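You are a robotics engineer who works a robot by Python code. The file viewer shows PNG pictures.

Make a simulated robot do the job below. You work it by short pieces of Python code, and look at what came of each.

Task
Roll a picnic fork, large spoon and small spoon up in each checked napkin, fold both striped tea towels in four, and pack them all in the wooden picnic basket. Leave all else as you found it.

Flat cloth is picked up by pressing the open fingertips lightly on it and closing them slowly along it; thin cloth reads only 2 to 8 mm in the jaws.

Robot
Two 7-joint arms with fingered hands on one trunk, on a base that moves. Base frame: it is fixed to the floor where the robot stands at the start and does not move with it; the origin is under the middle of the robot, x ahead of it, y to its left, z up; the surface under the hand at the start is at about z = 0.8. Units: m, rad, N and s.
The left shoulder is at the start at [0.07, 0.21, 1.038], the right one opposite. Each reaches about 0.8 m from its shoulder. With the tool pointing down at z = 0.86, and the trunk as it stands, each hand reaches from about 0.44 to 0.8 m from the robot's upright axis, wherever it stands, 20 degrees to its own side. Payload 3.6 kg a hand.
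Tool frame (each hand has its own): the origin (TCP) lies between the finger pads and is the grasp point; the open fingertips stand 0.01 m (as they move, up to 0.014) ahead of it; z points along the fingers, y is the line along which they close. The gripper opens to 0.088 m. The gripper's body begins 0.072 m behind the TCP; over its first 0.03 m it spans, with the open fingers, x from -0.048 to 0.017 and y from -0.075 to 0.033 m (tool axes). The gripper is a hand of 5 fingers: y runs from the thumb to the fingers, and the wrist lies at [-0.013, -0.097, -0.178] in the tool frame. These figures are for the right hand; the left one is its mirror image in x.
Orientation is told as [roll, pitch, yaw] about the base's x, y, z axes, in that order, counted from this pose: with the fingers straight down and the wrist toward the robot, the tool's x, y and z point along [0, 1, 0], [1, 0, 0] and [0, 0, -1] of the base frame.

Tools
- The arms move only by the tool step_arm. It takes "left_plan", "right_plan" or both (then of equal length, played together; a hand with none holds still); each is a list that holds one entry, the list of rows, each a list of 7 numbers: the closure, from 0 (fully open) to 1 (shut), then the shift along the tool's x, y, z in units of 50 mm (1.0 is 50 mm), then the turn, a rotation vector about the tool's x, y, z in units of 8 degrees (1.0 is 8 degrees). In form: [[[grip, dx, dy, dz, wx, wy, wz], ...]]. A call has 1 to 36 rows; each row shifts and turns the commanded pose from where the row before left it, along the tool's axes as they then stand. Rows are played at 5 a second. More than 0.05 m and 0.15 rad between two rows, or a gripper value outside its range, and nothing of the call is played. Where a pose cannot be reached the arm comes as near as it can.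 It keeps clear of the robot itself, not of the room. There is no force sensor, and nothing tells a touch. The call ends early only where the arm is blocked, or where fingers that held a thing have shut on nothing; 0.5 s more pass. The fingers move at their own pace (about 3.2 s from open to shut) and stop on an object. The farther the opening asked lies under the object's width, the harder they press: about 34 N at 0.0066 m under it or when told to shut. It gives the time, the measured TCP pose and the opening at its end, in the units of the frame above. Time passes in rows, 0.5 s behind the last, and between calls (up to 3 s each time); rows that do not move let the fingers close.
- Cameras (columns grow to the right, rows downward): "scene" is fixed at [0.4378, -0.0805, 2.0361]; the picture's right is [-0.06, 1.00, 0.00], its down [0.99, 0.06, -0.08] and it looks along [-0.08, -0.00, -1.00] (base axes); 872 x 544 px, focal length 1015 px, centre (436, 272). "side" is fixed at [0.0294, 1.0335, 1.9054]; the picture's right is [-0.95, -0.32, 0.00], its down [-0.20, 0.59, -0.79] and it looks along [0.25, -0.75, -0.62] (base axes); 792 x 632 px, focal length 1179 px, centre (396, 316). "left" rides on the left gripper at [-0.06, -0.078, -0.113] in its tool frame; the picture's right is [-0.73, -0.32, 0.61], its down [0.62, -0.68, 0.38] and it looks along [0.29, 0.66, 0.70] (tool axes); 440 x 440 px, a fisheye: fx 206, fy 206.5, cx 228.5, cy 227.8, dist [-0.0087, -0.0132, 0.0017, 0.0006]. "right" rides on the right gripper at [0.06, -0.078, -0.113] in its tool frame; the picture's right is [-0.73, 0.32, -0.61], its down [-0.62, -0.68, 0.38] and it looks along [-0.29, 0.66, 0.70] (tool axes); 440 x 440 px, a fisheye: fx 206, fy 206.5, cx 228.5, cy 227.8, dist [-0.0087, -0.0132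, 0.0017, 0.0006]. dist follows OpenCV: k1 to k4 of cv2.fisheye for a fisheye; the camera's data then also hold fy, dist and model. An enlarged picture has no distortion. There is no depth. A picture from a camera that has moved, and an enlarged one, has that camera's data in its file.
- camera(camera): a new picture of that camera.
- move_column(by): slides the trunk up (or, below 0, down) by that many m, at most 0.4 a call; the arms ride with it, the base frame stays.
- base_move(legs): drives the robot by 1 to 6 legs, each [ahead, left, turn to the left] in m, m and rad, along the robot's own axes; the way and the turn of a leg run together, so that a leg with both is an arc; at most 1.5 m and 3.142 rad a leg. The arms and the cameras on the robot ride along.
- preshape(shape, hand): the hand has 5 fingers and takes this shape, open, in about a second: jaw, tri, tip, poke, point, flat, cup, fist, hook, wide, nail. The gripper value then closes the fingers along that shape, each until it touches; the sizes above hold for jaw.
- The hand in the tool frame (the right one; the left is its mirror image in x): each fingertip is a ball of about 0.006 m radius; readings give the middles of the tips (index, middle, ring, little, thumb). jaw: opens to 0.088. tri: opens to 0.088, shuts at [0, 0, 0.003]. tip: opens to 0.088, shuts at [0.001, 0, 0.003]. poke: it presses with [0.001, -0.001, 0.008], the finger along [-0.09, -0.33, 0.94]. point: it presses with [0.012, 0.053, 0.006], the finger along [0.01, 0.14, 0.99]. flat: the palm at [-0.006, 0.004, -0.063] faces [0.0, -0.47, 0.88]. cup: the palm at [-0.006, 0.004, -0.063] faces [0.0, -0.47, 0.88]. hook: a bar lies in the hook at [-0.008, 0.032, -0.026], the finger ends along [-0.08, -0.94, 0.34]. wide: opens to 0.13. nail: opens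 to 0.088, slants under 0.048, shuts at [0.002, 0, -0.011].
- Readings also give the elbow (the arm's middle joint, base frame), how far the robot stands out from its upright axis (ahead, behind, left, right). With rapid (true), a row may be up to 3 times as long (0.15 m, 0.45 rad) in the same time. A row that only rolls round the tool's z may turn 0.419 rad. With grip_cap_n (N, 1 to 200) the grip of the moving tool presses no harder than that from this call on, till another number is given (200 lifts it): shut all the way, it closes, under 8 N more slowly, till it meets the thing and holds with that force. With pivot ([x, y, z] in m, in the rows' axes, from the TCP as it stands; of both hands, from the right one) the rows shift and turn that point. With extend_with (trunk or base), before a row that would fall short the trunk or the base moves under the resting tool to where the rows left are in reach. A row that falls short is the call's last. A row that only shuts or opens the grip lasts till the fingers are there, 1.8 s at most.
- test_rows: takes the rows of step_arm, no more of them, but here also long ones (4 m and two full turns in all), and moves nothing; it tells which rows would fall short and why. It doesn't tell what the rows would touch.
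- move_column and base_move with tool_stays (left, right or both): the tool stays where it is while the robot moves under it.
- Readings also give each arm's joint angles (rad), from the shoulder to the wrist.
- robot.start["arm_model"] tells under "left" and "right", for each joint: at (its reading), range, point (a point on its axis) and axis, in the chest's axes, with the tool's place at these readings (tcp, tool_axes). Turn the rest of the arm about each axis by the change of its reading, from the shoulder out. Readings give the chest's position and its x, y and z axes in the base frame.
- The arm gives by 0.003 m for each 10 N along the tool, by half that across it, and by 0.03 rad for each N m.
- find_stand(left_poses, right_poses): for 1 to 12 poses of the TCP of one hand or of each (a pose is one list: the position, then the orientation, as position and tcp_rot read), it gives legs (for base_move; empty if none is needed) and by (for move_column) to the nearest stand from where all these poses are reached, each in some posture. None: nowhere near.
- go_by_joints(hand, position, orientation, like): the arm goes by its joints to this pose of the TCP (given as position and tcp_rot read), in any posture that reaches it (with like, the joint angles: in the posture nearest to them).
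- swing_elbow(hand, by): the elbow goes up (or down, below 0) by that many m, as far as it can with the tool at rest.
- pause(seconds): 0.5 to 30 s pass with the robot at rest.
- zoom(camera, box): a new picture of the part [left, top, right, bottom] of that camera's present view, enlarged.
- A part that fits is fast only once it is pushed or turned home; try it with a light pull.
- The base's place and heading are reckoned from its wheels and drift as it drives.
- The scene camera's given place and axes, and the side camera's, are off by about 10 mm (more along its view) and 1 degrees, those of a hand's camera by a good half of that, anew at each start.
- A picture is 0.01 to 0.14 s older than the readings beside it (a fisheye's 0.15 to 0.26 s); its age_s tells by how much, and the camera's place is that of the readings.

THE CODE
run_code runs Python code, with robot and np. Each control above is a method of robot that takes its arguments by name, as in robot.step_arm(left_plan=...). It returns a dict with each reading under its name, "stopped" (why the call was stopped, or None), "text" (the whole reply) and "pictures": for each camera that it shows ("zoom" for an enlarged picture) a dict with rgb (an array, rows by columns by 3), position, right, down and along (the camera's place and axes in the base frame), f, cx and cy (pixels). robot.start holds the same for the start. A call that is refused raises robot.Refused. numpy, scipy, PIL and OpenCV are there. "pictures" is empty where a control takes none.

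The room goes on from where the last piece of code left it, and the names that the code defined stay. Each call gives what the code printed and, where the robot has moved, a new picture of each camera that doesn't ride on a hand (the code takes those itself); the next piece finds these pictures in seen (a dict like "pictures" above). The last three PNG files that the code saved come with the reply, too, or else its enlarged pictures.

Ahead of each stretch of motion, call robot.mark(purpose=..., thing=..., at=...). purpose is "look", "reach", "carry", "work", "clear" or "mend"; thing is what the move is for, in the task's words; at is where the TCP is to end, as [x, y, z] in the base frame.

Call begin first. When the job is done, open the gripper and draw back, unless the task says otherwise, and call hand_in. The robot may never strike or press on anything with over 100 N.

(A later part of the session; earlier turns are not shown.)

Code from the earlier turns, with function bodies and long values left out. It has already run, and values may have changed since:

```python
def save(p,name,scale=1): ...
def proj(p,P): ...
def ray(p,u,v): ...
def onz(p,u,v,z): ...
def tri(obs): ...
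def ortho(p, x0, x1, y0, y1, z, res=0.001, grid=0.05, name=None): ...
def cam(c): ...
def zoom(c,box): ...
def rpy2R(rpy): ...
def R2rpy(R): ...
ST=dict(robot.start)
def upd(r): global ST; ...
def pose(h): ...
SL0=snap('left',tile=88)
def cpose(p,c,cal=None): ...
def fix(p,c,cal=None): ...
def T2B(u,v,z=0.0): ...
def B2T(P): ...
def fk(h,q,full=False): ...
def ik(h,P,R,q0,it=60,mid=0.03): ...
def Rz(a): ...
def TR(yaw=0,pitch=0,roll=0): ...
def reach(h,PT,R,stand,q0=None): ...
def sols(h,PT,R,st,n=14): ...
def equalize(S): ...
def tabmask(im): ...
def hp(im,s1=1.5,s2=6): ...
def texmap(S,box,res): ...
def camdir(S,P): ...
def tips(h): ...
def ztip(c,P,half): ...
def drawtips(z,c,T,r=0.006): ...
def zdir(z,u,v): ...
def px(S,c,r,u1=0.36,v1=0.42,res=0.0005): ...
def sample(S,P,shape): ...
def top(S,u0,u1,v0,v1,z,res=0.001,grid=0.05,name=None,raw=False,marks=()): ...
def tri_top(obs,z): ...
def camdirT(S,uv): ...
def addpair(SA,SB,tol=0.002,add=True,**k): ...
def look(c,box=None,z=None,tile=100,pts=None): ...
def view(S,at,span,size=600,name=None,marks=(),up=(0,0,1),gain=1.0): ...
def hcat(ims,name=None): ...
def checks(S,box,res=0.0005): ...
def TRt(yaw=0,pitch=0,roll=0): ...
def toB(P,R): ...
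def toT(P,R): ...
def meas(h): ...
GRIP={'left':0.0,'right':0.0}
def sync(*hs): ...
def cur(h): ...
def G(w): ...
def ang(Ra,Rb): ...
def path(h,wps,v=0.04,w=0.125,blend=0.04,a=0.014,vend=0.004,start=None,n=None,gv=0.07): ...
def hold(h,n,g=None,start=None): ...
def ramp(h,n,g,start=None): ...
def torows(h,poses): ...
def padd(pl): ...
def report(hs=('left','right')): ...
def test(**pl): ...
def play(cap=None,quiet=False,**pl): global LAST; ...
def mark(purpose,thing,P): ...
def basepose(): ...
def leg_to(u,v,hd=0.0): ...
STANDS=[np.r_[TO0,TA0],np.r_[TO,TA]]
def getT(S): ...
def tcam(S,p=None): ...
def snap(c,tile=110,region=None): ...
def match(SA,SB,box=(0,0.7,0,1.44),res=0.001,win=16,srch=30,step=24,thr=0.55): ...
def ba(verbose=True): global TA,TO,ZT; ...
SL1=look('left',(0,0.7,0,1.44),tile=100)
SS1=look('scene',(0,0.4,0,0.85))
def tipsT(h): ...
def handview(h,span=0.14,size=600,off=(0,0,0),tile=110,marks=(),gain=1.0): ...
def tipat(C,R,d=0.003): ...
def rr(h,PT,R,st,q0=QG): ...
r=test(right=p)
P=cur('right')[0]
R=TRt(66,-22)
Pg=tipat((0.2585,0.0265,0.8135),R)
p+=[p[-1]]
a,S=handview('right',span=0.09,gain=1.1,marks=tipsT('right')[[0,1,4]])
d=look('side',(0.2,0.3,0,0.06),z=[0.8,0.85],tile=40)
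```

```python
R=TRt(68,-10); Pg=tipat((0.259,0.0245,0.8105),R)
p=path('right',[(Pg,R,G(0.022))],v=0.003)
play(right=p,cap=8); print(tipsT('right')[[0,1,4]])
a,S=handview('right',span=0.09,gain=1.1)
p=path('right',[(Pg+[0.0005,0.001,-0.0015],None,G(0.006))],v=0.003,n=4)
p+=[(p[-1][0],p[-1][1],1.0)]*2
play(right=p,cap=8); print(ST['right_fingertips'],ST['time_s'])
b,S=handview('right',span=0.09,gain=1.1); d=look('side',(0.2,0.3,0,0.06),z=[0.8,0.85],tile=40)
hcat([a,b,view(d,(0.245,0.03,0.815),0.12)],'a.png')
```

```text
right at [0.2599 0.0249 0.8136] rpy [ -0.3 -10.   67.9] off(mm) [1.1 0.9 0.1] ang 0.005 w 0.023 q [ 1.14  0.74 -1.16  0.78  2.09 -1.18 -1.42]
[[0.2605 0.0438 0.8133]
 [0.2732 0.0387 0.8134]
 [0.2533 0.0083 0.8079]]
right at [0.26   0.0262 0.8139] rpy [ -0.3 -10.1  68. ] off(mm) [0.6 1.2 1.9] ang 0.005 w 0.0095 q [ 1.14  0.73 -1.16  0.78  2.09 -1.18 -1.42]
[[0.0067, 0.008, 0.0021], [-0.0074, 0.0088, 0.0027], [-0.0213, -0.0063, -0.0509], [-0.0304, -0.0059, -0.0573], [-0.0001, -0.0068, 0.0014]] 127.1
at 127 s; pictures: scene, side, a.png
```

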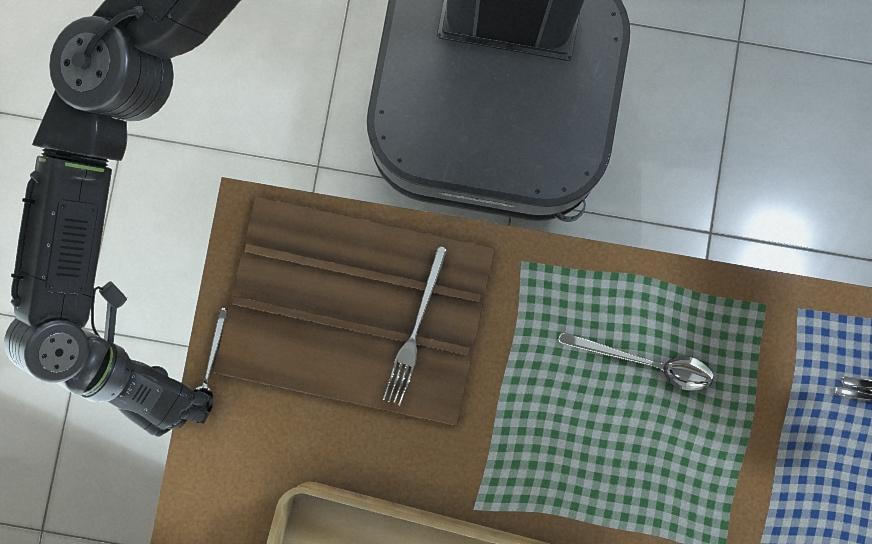

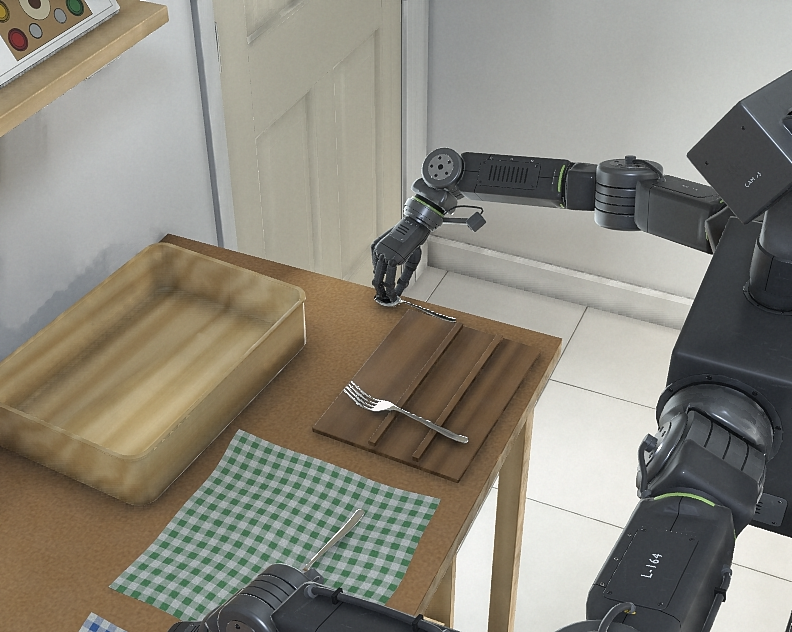

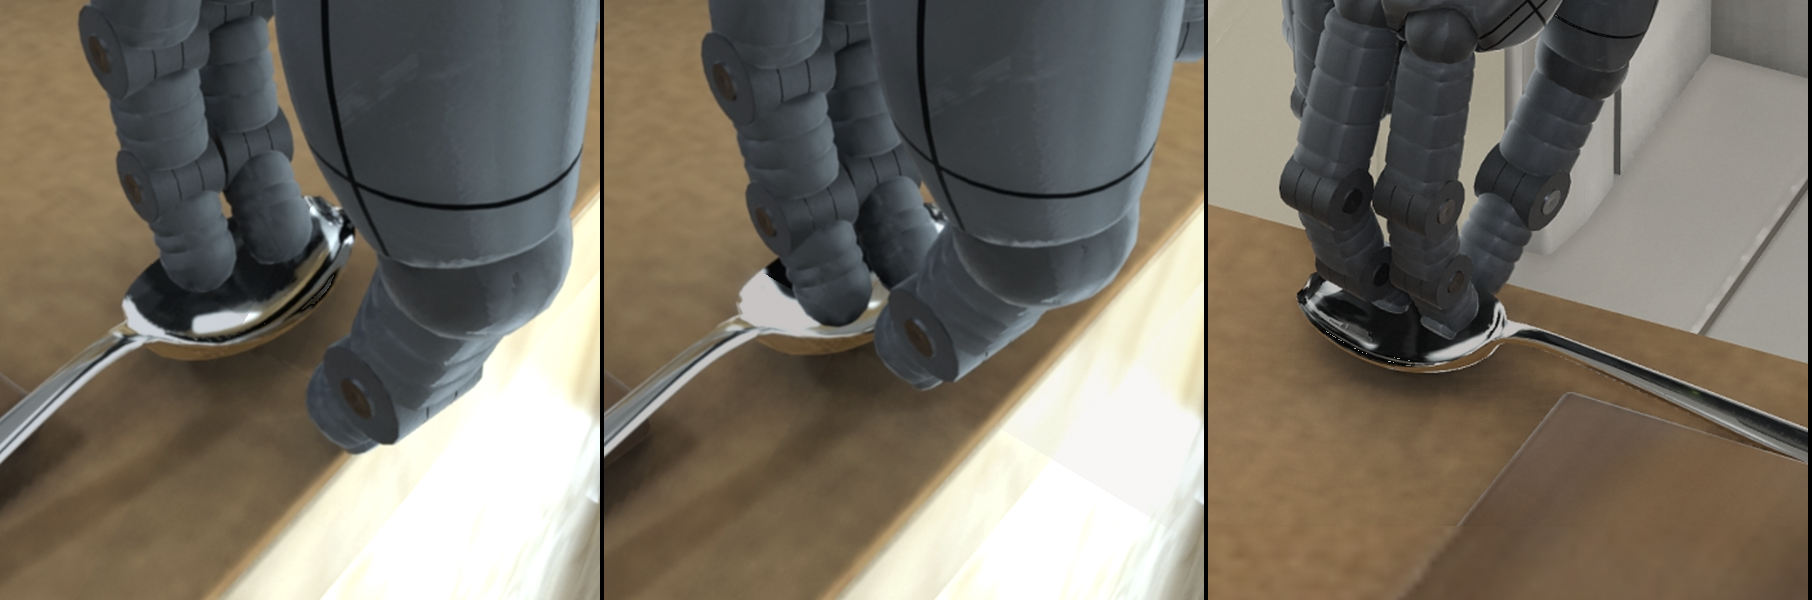

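```python
mark('carry','small spoon',(0.125,0.47,0.82))
P=cur('right')[0]
p=path('right',[(P+[0,0.001,0.005],None,1.0,0.0025),(P+[0,0.012,0.036],None,1.0)],v=0.008,blend=0.003)
play(right=p,cap=8); print(ST['right_fingertips'],ST['time_s'])
b,S=handview('right',span=0.16,gain=1.1,off=(-0.02,0,0)); d=look('side',(0.14,0.3,0,0.08),z=[0.8,0.87],tile=50)
hcat([b,view(d,(0.23,0.04,0.835),0.18)],'a.png')
```

```text
STOPPED/SHORT: stopped in row 7 (right hand): the held thing left the tool; the commanded pose is now the measured one time_s: 129.0
left_position: [0.4225, 0.4477, 0.9201]
left_tcp_rot: [-0.002, 0.0, -0.113]
left_width: 0.0238
left_shape: tri
left_fingertips: [[-0.0074, 0.0183, 0.0028], [0.0073, 0.0181, 0.0028], [0.0207, -0.006, -0.0465], [0.031, -0.007, -0.0521], [0.0016, -0.0183, 0.0011]]
left_joint angles: [0.394, 1.738, -0.592, 1.794, 1.564, -0.71, 0.192]
left_elbow: [0.041, 0.511, 1.1589]
right_position: [0.4943, -0.3483, 0.8469]
right_tcp_rot: [-0.005, -0.173, 1.075]
right_width: 0.0
right_shape: tri
right_fingertips: [[0.0067, 0.0012, 0.0032], [-0.0075, 0.0021, 0.0031], [-0.02, -0.0058, -0.0481], [-0.0307, -0.007, -0.0544], [-0.0009, -0.0034, 0.0031]]
right_joint angles: [1.175, 0.778, -1.161, 0.906, 2.059, -1.176, -1.3]
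right_elbow: [0.153, -0.429, 1.037]
right joints allow a turn about the tool's z of: [3.142, -0.175]
trunk travel left (down, up): [-0.654, 0.286]
robot x, y, heading: [-0.0929, 
right at [0.2597 0.0373 0.8469] rpy [-0.3 -9.9 67.9] off(mm) [ 0.4  0.3 -1.1] ang 0.006 w 0.0 q [ 1.18  0.78 -1.16  0.91  2.06 -1.18 -1.3 ]
Traceback (most recent call last):
  File "code55", line 5, in <module>
    play(right=p,cap=8); print(ST['right_fingertips'],ST['time_s'])
    ~~~~^^^^^^^^^^^^^^^
  File "code15", line 65, in play
    print('STOPPED/SHORT:',r['stopped'],r['text'][:900]); report(pl.keys()); raise RuntimeError('stopped')
                                                                             ^^^^^^^^^^^^^^^^^^^^^^^^^^^^^
RuntimeError: stopped
at 129 s; pictures: scene, side
```

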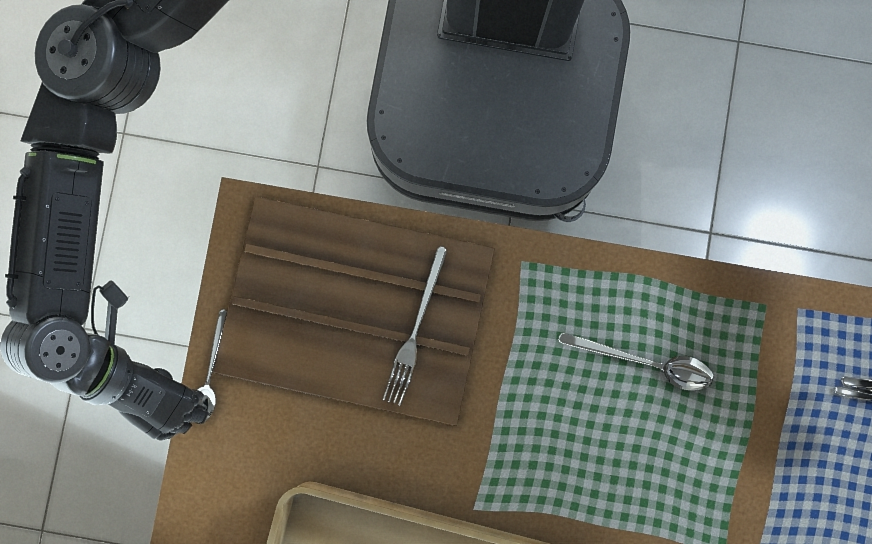

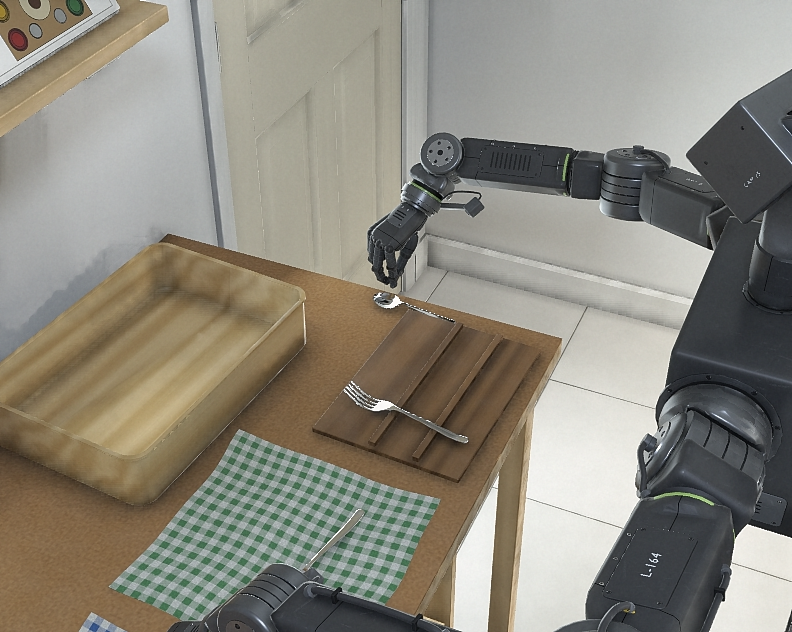

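```python
sync('right'); GRIP['right']=1.0
b=look('right',(0.13,0.3,0,0.1),z=[0.8,0.82],tile=70); d=look('side',(0.14,0.3,0,0.08),z=[0.8,0.83],tile=45); s=look('scene',(0.14,0.3,0,0.08),tile=45)
hcat([top(S,0.13,0.31,-0.01,0.09,0.8125,res=0.00025,grid=0.02) for S in(s,d,b)]+[view(b,(0.25,0.04,0.81),0.09)],'a.png')
```

```text
at 132 s; pictures: a.png
```

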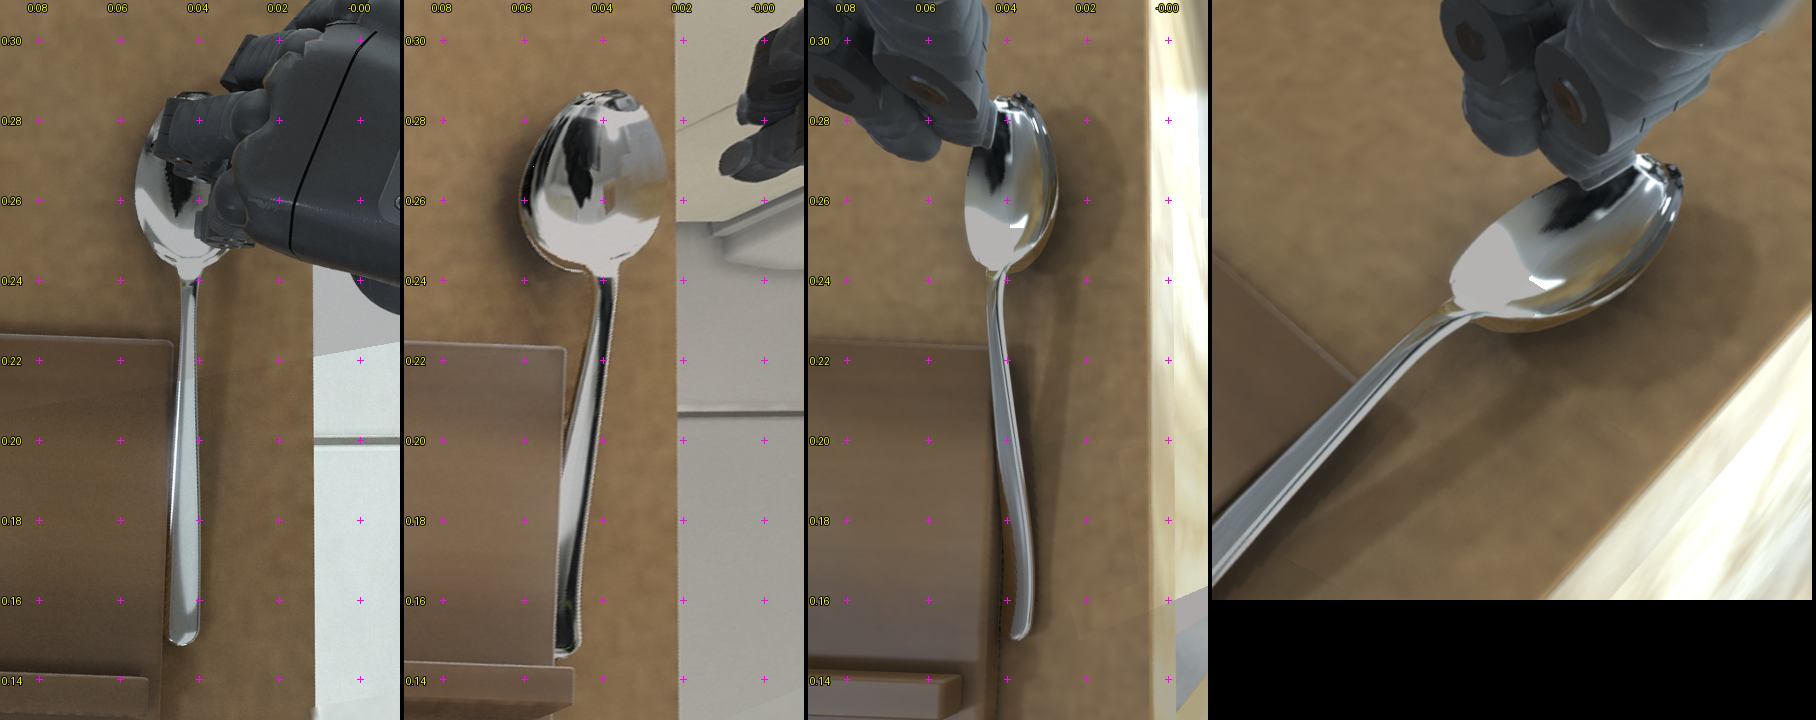

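```python
R=TRt(71,-14); Pg=tipat((0.2605,0.0315,0.8113),R)
mark('mend','small spoon',Pg)
p=path('right',[(Pg+[0,0,0.022],R,G(0.019)),(Pg,R,G(0.019),0.007)],v=0.012,blend=0.008)
r=test(right=p)
play(right=p,cap=8); print(tipsT('right')[[0,1,4]])
a,S=handview('right',span=0.09,gain=1.1)
play(right=hold('right',3,1.0),cap=8); print(ST['right_fingertips'],ST['time_s'])
b,S=handview('right',span=0.09,gain=1.1); d=look('side',(0.2,0.3,0,0.08),z=[0.8,0.85],tile=40)
hcat([a,b,view(d,(0.245,0.035,0.815),0.12)],'a.png')
```

```text
test n=7: every row is in reach
right fingertips at the last pose, as now bent (base frame): [[0.489, -0.351, 0.811], [0.502, -0.355, 0.812], [0.506, -0.38, 0.859], [0.514, -0.386, 0.864], [0.492, -0.359, 0.81]]
right at [0.2601 0.0308 0.8142] rpy [  0.  -13.9  71.1] off(mm) [-0.1  0.  -0. ] ang 0.003 w 0.0176 q [ 1.13  0.68 -1.1   0.67  2.12 -1.26 -1.53]
[[0.2589 0.0492 0.8139]
 [0.2721 0.0429 0.8149]
 [0.2549 0.0166 0.808 ]]
right at [0.26   0.0309 0.8153] rpy [ -0.  -14.   71.1] off(mm) [-0.2  0.1  1.1] ang 0.002 w 0.0 q [ 1.13  0.68 -1.1   0.67  2.12 -1.27 -1.53]
[[0.0068, 0.0041, 0.0045], [-0.0067, 0.006, 0.0031], [-0.0209, -0.0057, -0.0526], [-0.0305, -0.0069, -0.0568], [0.0001, -0.0073, 0.0017]] 136.5
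at 137 s; pictures: scene, side, a.png
```

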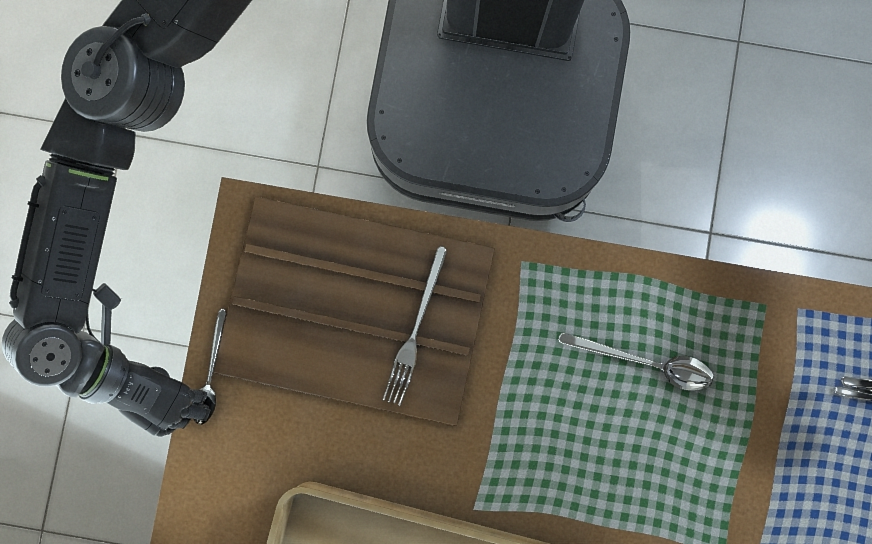

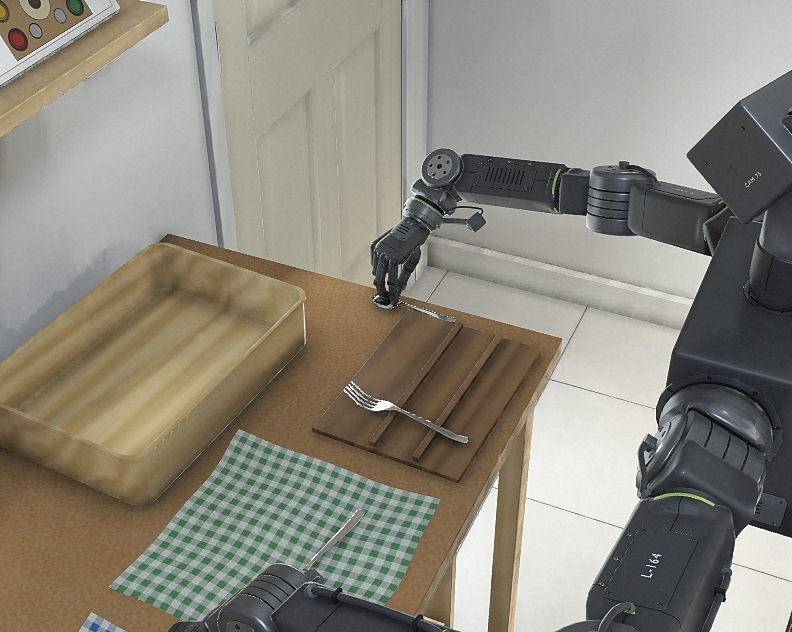

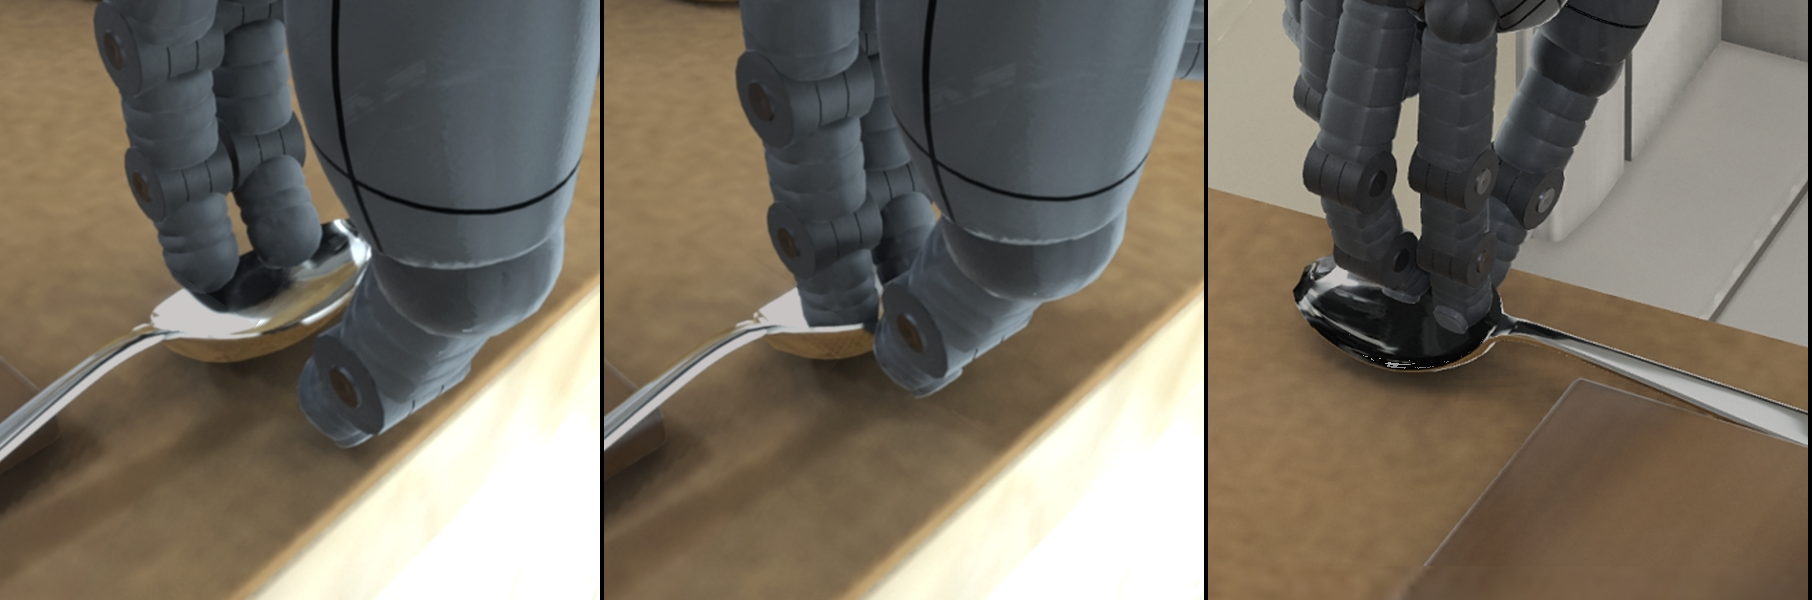

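```python
mark('carry','small spoon',(0.125,0.47,0.82))
P=cur('right')[0]
p=path('right',[(P+[0,0.001,0.03],None,1.0,0.008),((0.24,0.10,0.868),TRt(62,-10),1.0)],v=0.02,blend=0.015)
play(right=p,cap=8); print(ST['right_fingertips'],ST['time_s'])
b,S=handview('right',span=0.2,gain=1.1,off=(-0.03,0,0)); d=look('side',(0.1,0.3,0.05,0.16),z=[0.83,0.88],tile=60); s=look('scene',(0.1,0.3,0.05,0.16),z=0.86,tile=60)
hcat([b,top(s,0.1,0.3,0.04,0.18,0.86,res=0.00035,grid=0.02),top(d,0.1,0.3,0.04,0.18,0.86,res=0.00035,grid=0.02)],'a.png')
```

```text
right at [0.2398 0.0998 0.8678] rpy [  0.1 -10.4  62. ] off(mm) [-0.2 -0.2 -0.2] ang 0.008 w 0.0 q [ 1.16  0.88 -1.21  1.31  1.93 -0.95 -0.91]
[[0.0068, 0.0041, 0.0045], [-0.0067, 0.006, 0.0031], [-0.0213, -0.0043, -0.0542], [-0.0304, -0.005, -0.0589], [-0.0011, -0.0058, 0.0011]] 139.5
at 140 s; pictures: scene, side, a.png
```

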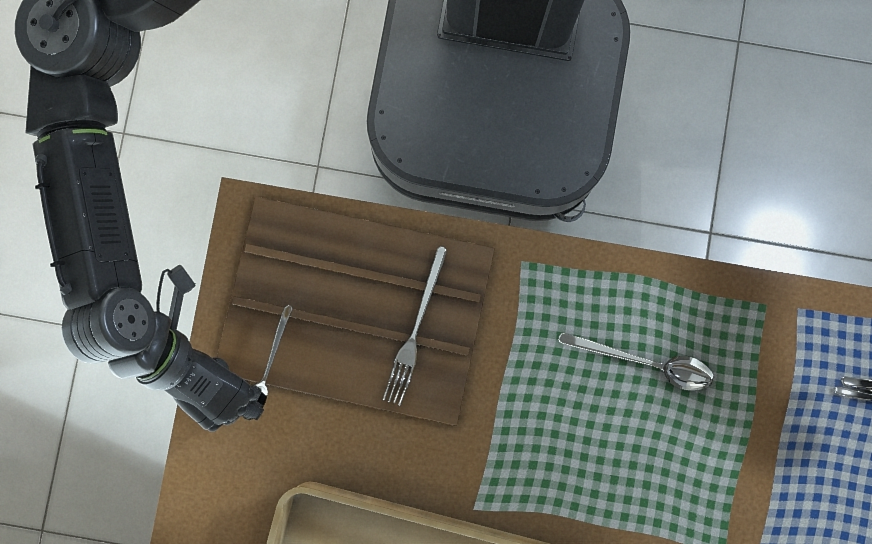

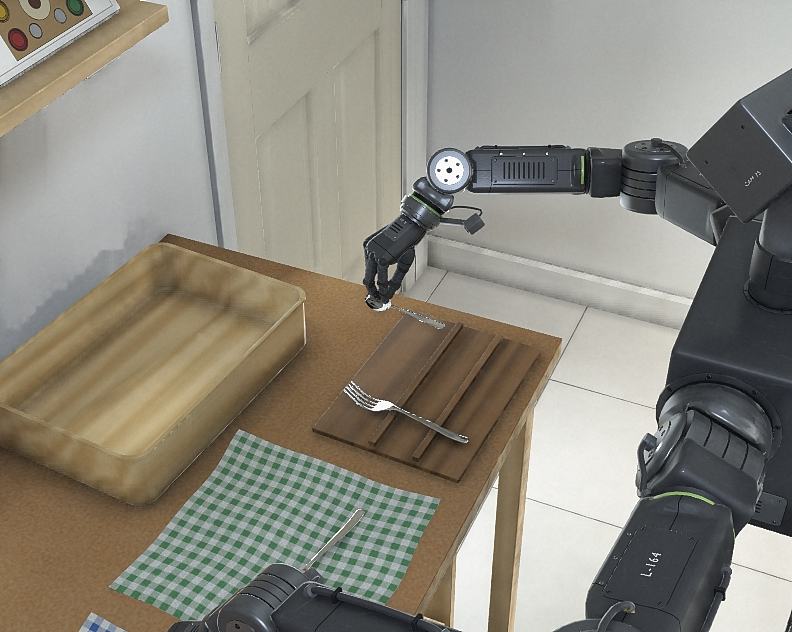

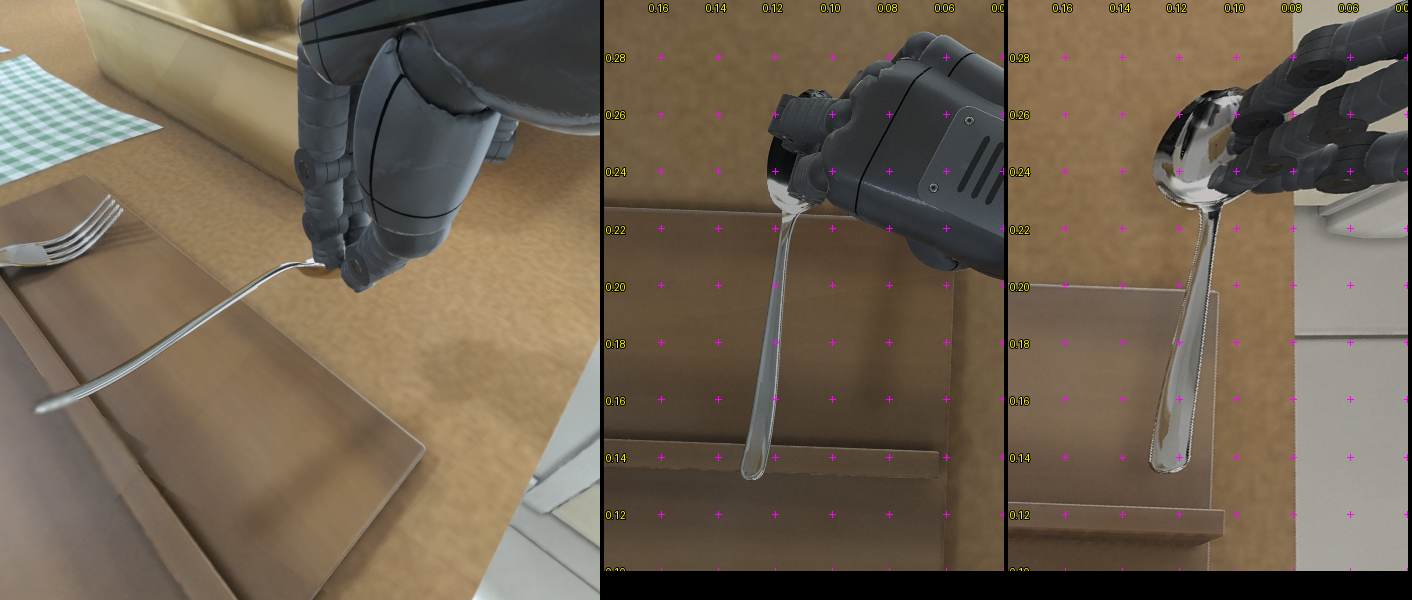

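```python
for st in[(-0.364,0.322,0,1.118),(-0.39,0.47,0,1.118),(-0.40,0.535,0,1.118)]:
    print(st,rr('right',(0.131,0.274,0.824),TRt(83.5,0,-25),st),[(y,ro,rr('right',(0.115,0.53,0.85),TRt(y,0,ro),st)) for y in(0,8) for ro in(-22,-12,-5)])
R=TRt(-20,3)
p=path('right',[((0.17,0.30,0.875),TRt(20,-3),1.0),((0.119,0.461,0.86),R,1.0),((0.119,0.461,0.8215),R,1.0,0.01)],v=0.04,blend=0.025)
r=test(right=p)
if 'every row' in r['text']:
    play(right=p,cap=8); print(ST['right_fingertips'],ST['time_s'])
    b,S=handview('right',span=0.22,off=(0,0.04,0)); s=look('scene',(0.06,0.2,0.42,0.66),tile=60)
    hcat([b,top(s,0.06,0.2,0.42,0.66,0.815,res=0.0004,grid=0.02)],'a.png')
```

```text
(-0.364, 0.322, 0, 1.118) 0.56 [(0, -22, np.float64(-0.164)), (0, -12, np.float64(-0.071)), (0, -5, np.float64(-0.013)), (8, -22, np.float64(-0.118)), (8, -12, np.float64(-0.031)), (8, -5, np.float64(0.05))]
(-0.39, 0.47, 0, 1.118) 0.67 [(0, -22, np.float64(0.1)), (0, -12, np.float64(0.17)), (0, -5, np.float64(0.2)), (8, -22, np.float64(0.14)), (8, -12, np.float64(0.2)), (8, -5, np.float64(0.23))]
(-0.4, 0.535, 0, 1.118) 0.79 [(0, -22, np.float64(0.14)), (0, -12, np.float64(0.18)), (0, -5, np.float64(0.21)), (8, -22, np.float64(0.16)), (8, -12, np.float64(0.2)), (8, -5, np.float64(0.23))]
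test n=18: every row is in reach
right fingertips at the last pose, as now bent (base frame): [[0.408, 0.093, 0.817], [0.403, 0.079, 0.818], [0.391, 0.07, 0.877], [0.386, 0.061, 0.881], [0.395, 0.09, 0.82]]
right at [0.1197 0.4611 0.8223] rpy [ -0.1   3.  -19.8] off(mm) [0.7 0.1 0.8] ang 0.003 w 0.0 q [ 1.61 -0.22 -1.99  1.38  1.14 -1.41  2.08]
[[0.0068, 0.0041, 0.0045], [-0.0067, 0.006, 0.0031], [-0.0213, -0.0043, -0.0542], [-0.0304, -0.005, -0.0589], [-0.0011, -0.0058, 0.0011]] 143.6
at 144 s; pictures: scene, side, a.png
```

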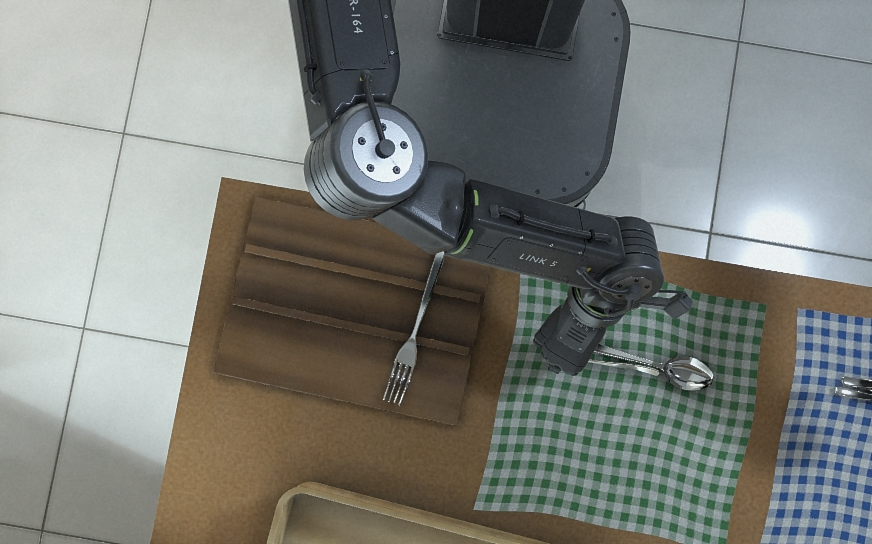

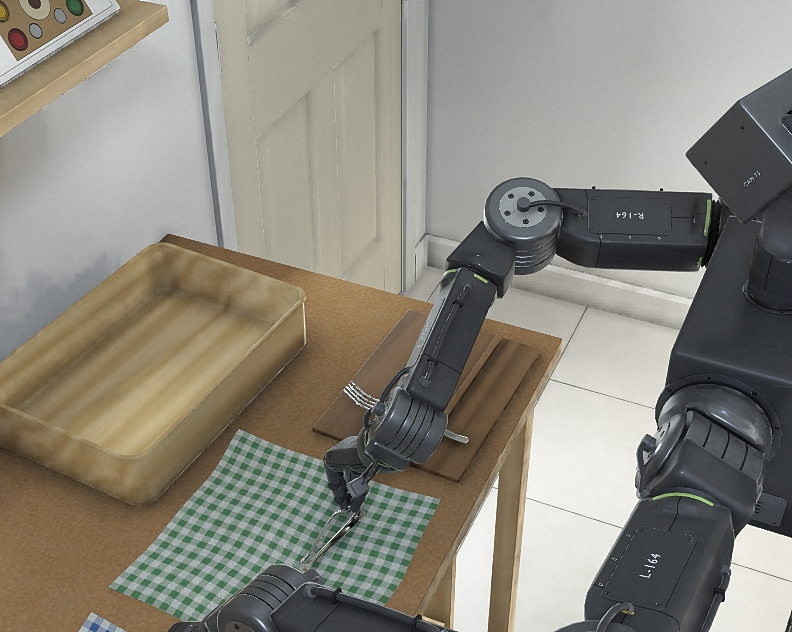

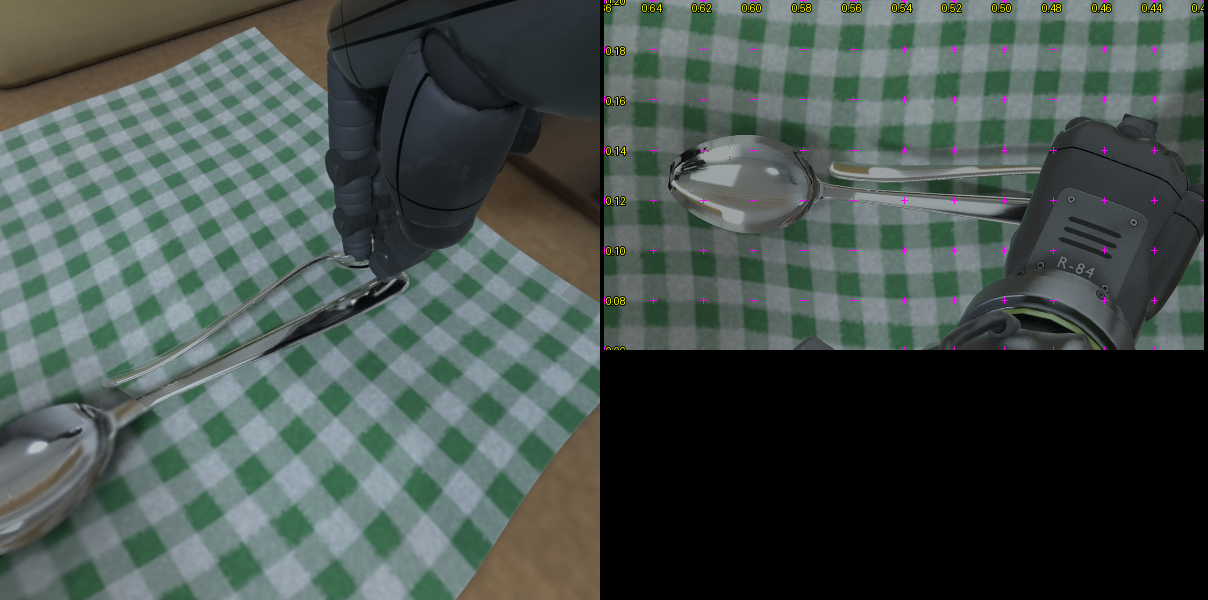

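```python
p=path('right',[((0.119,0.461,0.8198),None,1.0)],v=0.003)
p+=ramp('right',3,G(0.018),start=p[-1])
play(right=p,quiet=True)
Rf=TRt(83,0,-25); Pf=tipat((0.1335,0.2755,0.8212),Rf)
mark('reach','picnic fork',Pf)
p=path('right',[((0.119,0.461,0.85),None,G(0.022),0.012),((0.125,0.34,0.885),TRt(50,0,-12),G(0.022)),(Pf+[-0.008,0,0.05],Rf,G(0.022))],v=0.04,blend=0.02)
r=test(right=p); play(right=p)
lg=leg_to(-0.395,0.535); print(lg)
r=upd(robot.base_move(legs=[lg],tool_stays='both')); print(r['stopped'],ST['time_s']); sync(); report(); print(basepose(),ST['chest position'])
STANDS.append(STANDS[-1].copy())
SR3=look('right',(0.0,0.45,0.05,0.75),tile=100); SL4=look('left',(0.0,0.7,0.55,1.2),tile=100); SS5=look('scene',(0,0.4,0,0.85))
addpair(SR3,SS1,srch=20); addpair(SL4,SL1,srch=20); addpair(SL4,SL0,srch=20); ba(); report()
hcat([top(SR3,0.02,0.24,0.22,0.34,0.8235,res=0.0004,grid=0.02),top(SS5,0.02,0.24,0.22,0.68,0.8135,res=0.0004,grid=0.02)],'a.png')
```

```text
test n=20: every row is in reach
right fingertips at the last pose, as now bent (base frame): [[0.385, -0.081, 0.867], [0.397, -0.084, 0.874], [0.384, -0.103, 0.925], [0.39, -0.105, 0.934], [0.383, -0.113, 0.872]]
right at [0.1248 0.2753 0.8738] rpy [-25.1   0.1  82.9] off(mm) [ 0.6 -0.4 -0.1] ang 0.003 w 0.0213 q [ 1.96  0.61 -2.31  2.07  0.82 -0.36  0.4 ]
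[-0.03274883277622722, 0.21269237726614787, 0.002343124964269472]
None 152.4
left at [0.1012 0.8195 0.9203] rpy [-0.1  0.  -0.1] off(mm) [0. 0. 0.] ang 0.000 w 0.0238 q [ 0.39  1.61 -0.48  1.95  1.29 -0.88  0.48]
right at [0.1251 0.2738 0.8739] rpy [-25.1   0.1  82.8] off(mm) [0. 0. 0.] ang 0.000 w 0.0213 q [ 2.12  0.69 -2.55  2.05  0.91 -0.16  0.26]
[-0.3735  0.3888  0.0017] [-0.0937, 0.0741, 1.1186]
right scene 59 55 shift [ 0.0017 -0.0002] sd [0.0003 0.0011] score 0.82
left left 78 77 shift [0.0017 0.0004] sd [0.0009 0.0019] score 0.8
left left 103 103 shift [ 0.0006 -0.0004] sd [0.0006 0.0011] score 0.82
left [ 4.8  2.7  0.8 -3.7 -4.7 -6.2] sd [0.5 0.5 0.8 1.4 1.2 1.6]
right [ 1.9  4.1  0.7  5.4 -3.9  1.4] sd [0.6 0.6 0.9 1.6 1.3 1.5]
scene [10.2  5.5  4.8 12.8 -1.4 -9.9] sd [1.3 2.5 1.8 2.  1.  1.8]
side [  0.2  -0.9 -10.8   7.9   3.1   5. ] sd [2.4 0.8 2.7 0.3 1.5 1.1]
ZT 0.8016 sd 0.0008 stand [ 0.2324 -0.3553 -0.1112]
rms [0.5, 0.3, 0.3, 0.4, 0.2, 0.3, 0.2, 0.2, 0.3, 0.3, 0.5, 0.3, 0.4, 0.3, 0.3, 2.2, 1.0, 1.0, 0.2, 0.2, 0.2, 1.3, 0.3, 0.4, 0.4, 1.5, 0.3, 0.1, 0.5, 0.3, 3.4, 0.4, 0.2]
left at [0.1005 0.8182 0.9203] rpy [-0.1  0.  -0.1] off(mm) [0. 0. 0.] ang 0.000 w 0.0238 q [ 0.39  1.61 -0.48  1.95  1.29 -0.88  0.48]
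right at [0.1247 0.2725 0.8739] rpy [-25.1   0.1  82.9] off(mm) [0. 0. 0.] ang 0.000 w 0.0213 q [ 2.12  0.69 -2.55  2.05  0.91 -0.16  0.26]
at 152 s; pictures: scene, side, a.png
```

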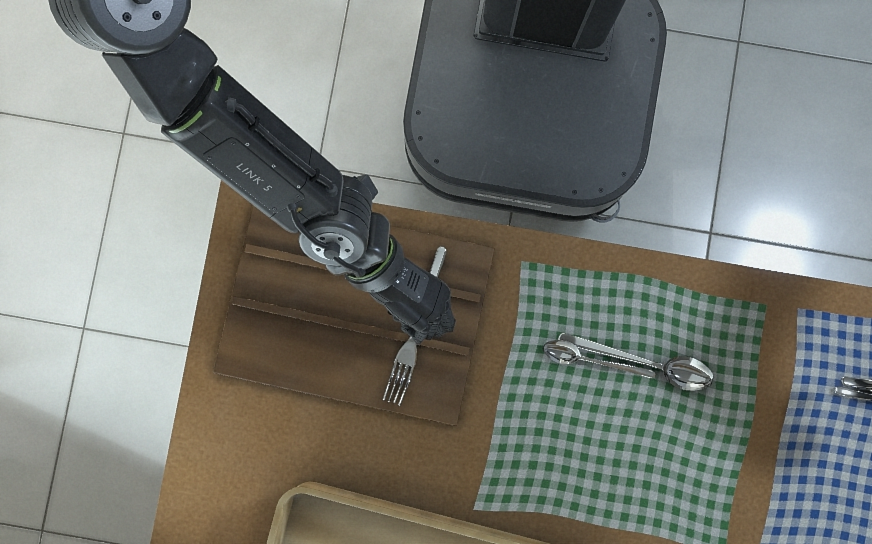

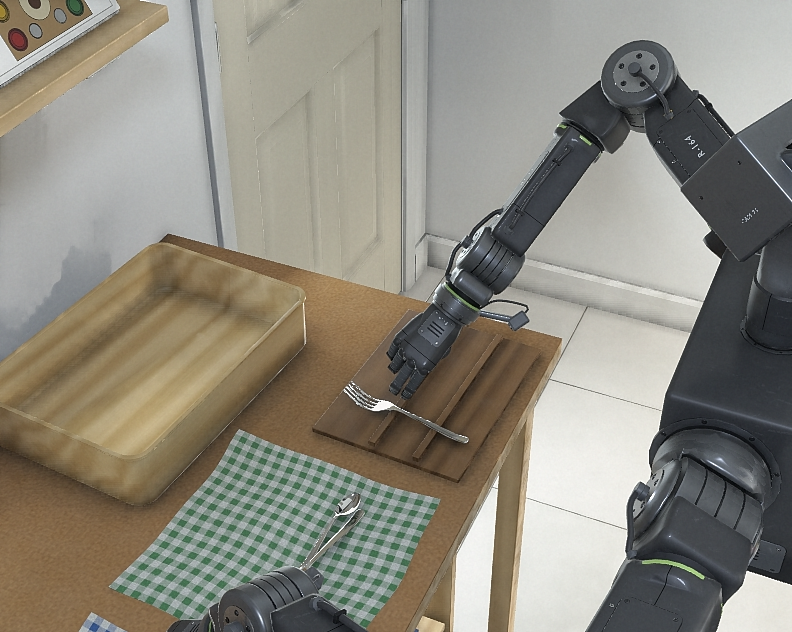

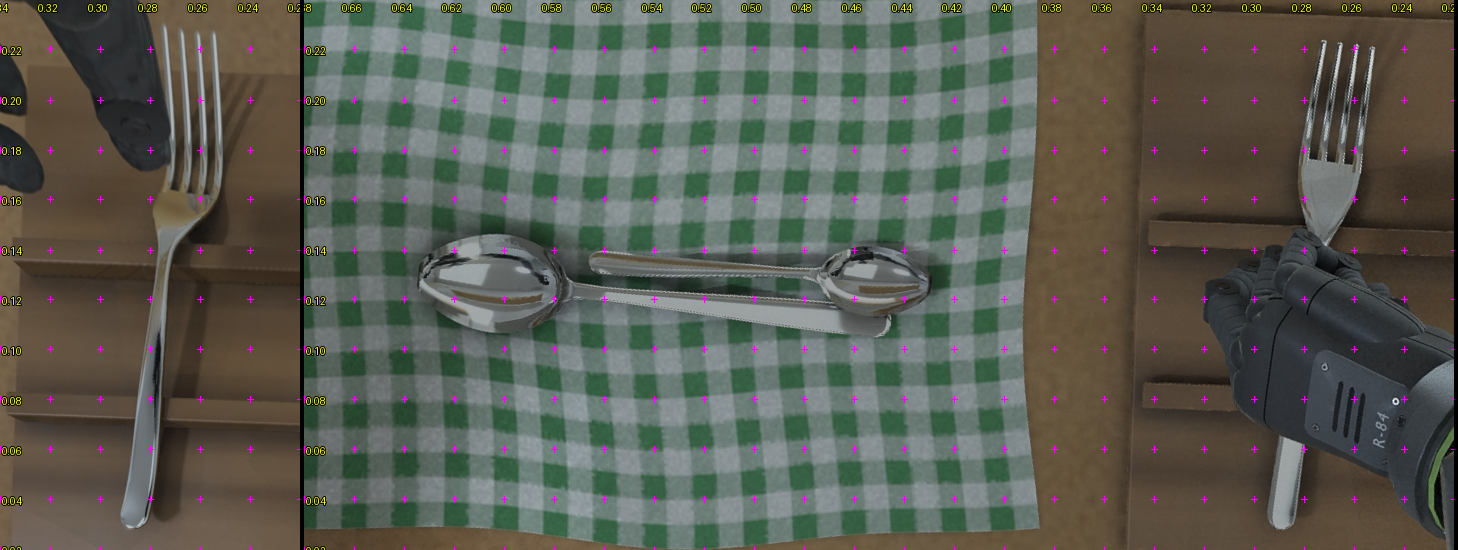

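```python
Rf=TRt(83.5,0,-26); Pf=tipat((0.1325,0.2748,0.8208),Rf)
mark('reach','picnic fork',Pf)
r=upd(robot.swing_elbow(hand='right',by=-0.15)); sync('right'); report(['right']); print(ST['right_elbow'])
p=path('right',[(Pf+[-0.003,0,0.02],Rf,G(0.022)),(Pf,Rf,G(0.022),0.008)],v=0.02,blend=0.01)
play(right=p,cap=5)
a,S=handview('right',span=0.08,gain=1.2)
play(right=hold('right',2,G(0.001)),cap=5); print(ST['right_fingertips'],ST['time_s'])
b,S=handview('right',span=0.08,gain=1.2)
hcat([a,b],'a.png')
```

```text
right at [0.1244 0.272  0.8736] rpy [-24.9   0.1  82.9] off(mm) [0. 0. 0.] ang 0.000 w 0.0213 q [ 1.37  0.98 -1.59  2.05  1.22 -0.71 -0.43]
[0.114, -0.401, 1.079]
right at [0.1315 0.2752 0.824 ] rpy [-26.   -0.2  83.4] off(mm) [0.3 0.3 0.5] ang 0.005 w 0.0213 q [ 1.26  0.94 -1.62  1.97  1.11 -0.61 -0.44]
right at [0.1314 0.2751 0.824 ] rpy [-26.   -0.2  83.4] off(mm) [0.2 0.2 0.5] ang 0.005 w 0.0008 q [ 1.26  0.94 -1.62  1.97  1.11 -0.61 -0.44]
[[0.0079, 0.0053, 0.0044], [-0.0083, 0.0052, 0.0018], [-0.0219, -0.0059, -0.0519], [-0.0302, -0.0064, -0.0574], [0.0001, -0.0091, 0.0027]] 157.8
at 158 s; pictures: scene, side, a.png
```

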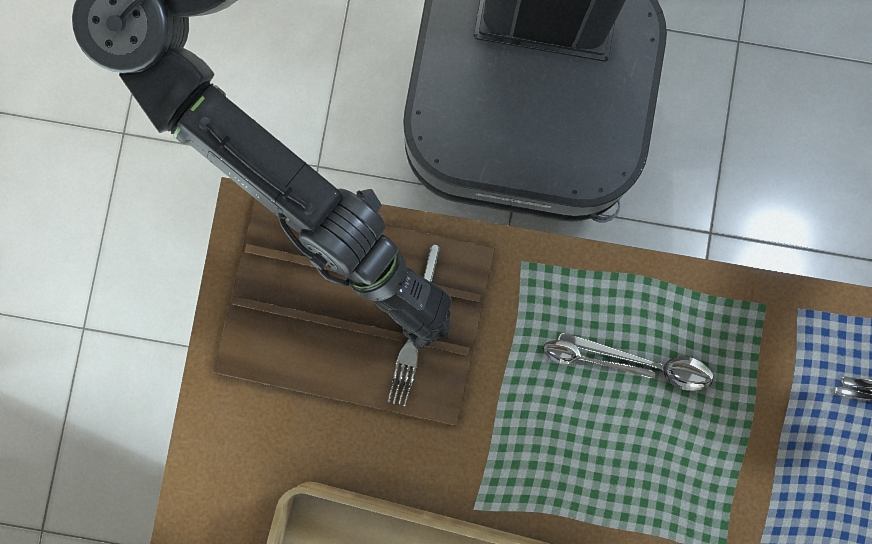

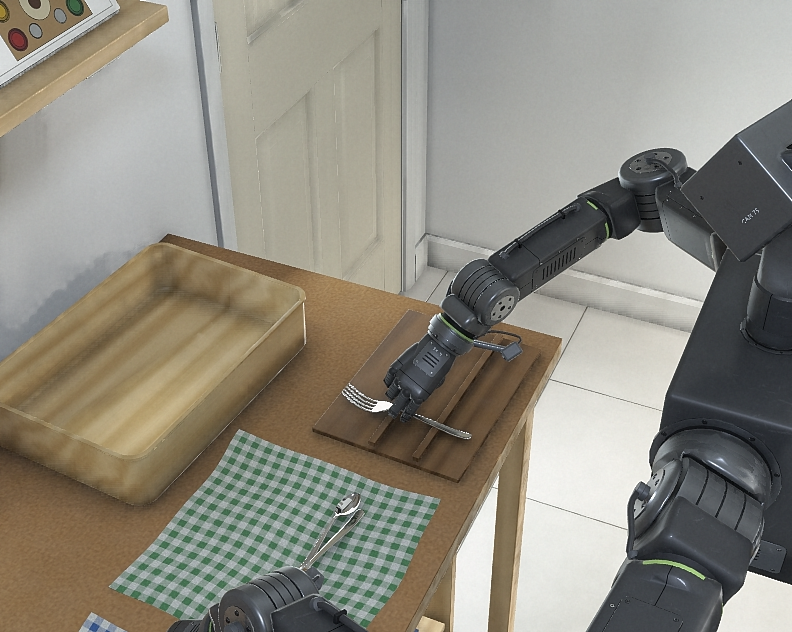

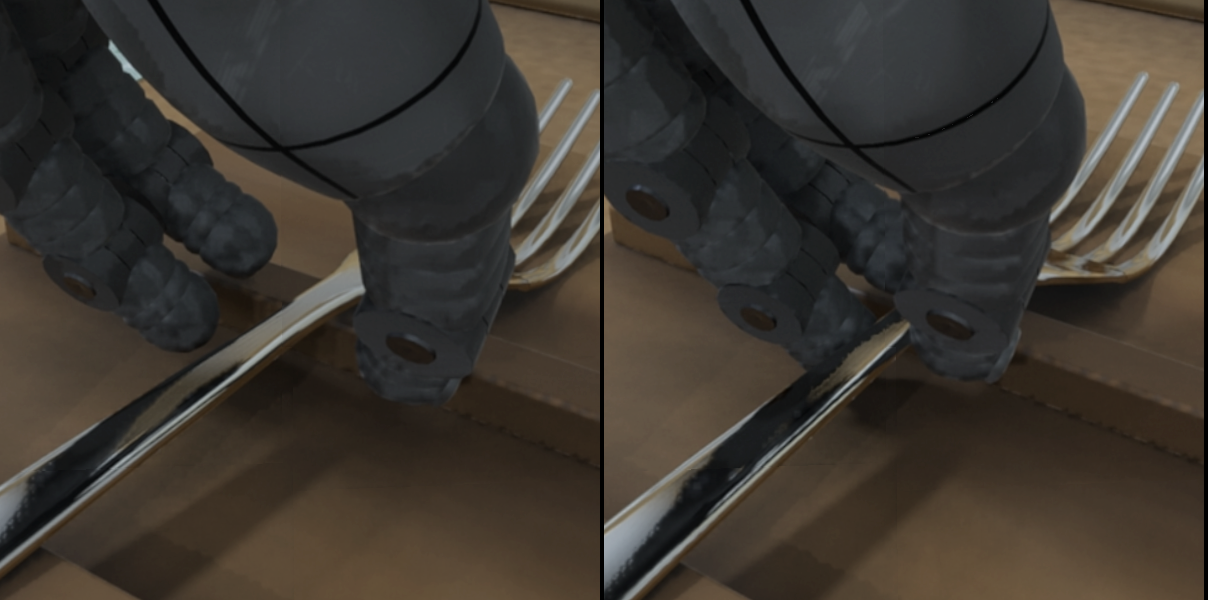

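```python
mark('carry','picnic fork',(0.118,0.53,0.83))
P=cur('right')[0]
play(right=path('right',[(P+[0,0,0.012],None,None,0.006),(P+[0,0.003,0.056],TRt(83.5,0,-23),None)],v=0.011)); print(ST['right_fingertips'],ST['time_s'])
s=look('scene',(0,0.25,0.23,0.33),z=[0.82,0.9],tile=50); d=look('side',(0.02,0.25,0.24,0.32),z=[0.82,0.92],tile=60); b,S=handview('right',span=0.22)
hcat([top(S,0.0,0.25,0.2,0.34,0.86,res=0.0004,grid=0.02) for S in(s,d)]+[b],'a.png')
```

```text
right at [0.1309 0.2783 0.8796] rpy [-23.1   0.   83.4] off(mm) [-0.3  0.4  0.1] ang 0.003 w 0.0006 q [ 1.37  0.95 -1.56  2.01  1.3  -0.74 -0.48]
[[0.0074, 0.0023, 0.0034], [-0.0078, 0.0037, 0.0023], [-0.0208, -0.004, -0.0531], [-0.0317, -0.0067, -0.0569], [-0.0005, -0.0064, 0.002]] 159.9
at 160 s; pictures: scene, side, a.png
```

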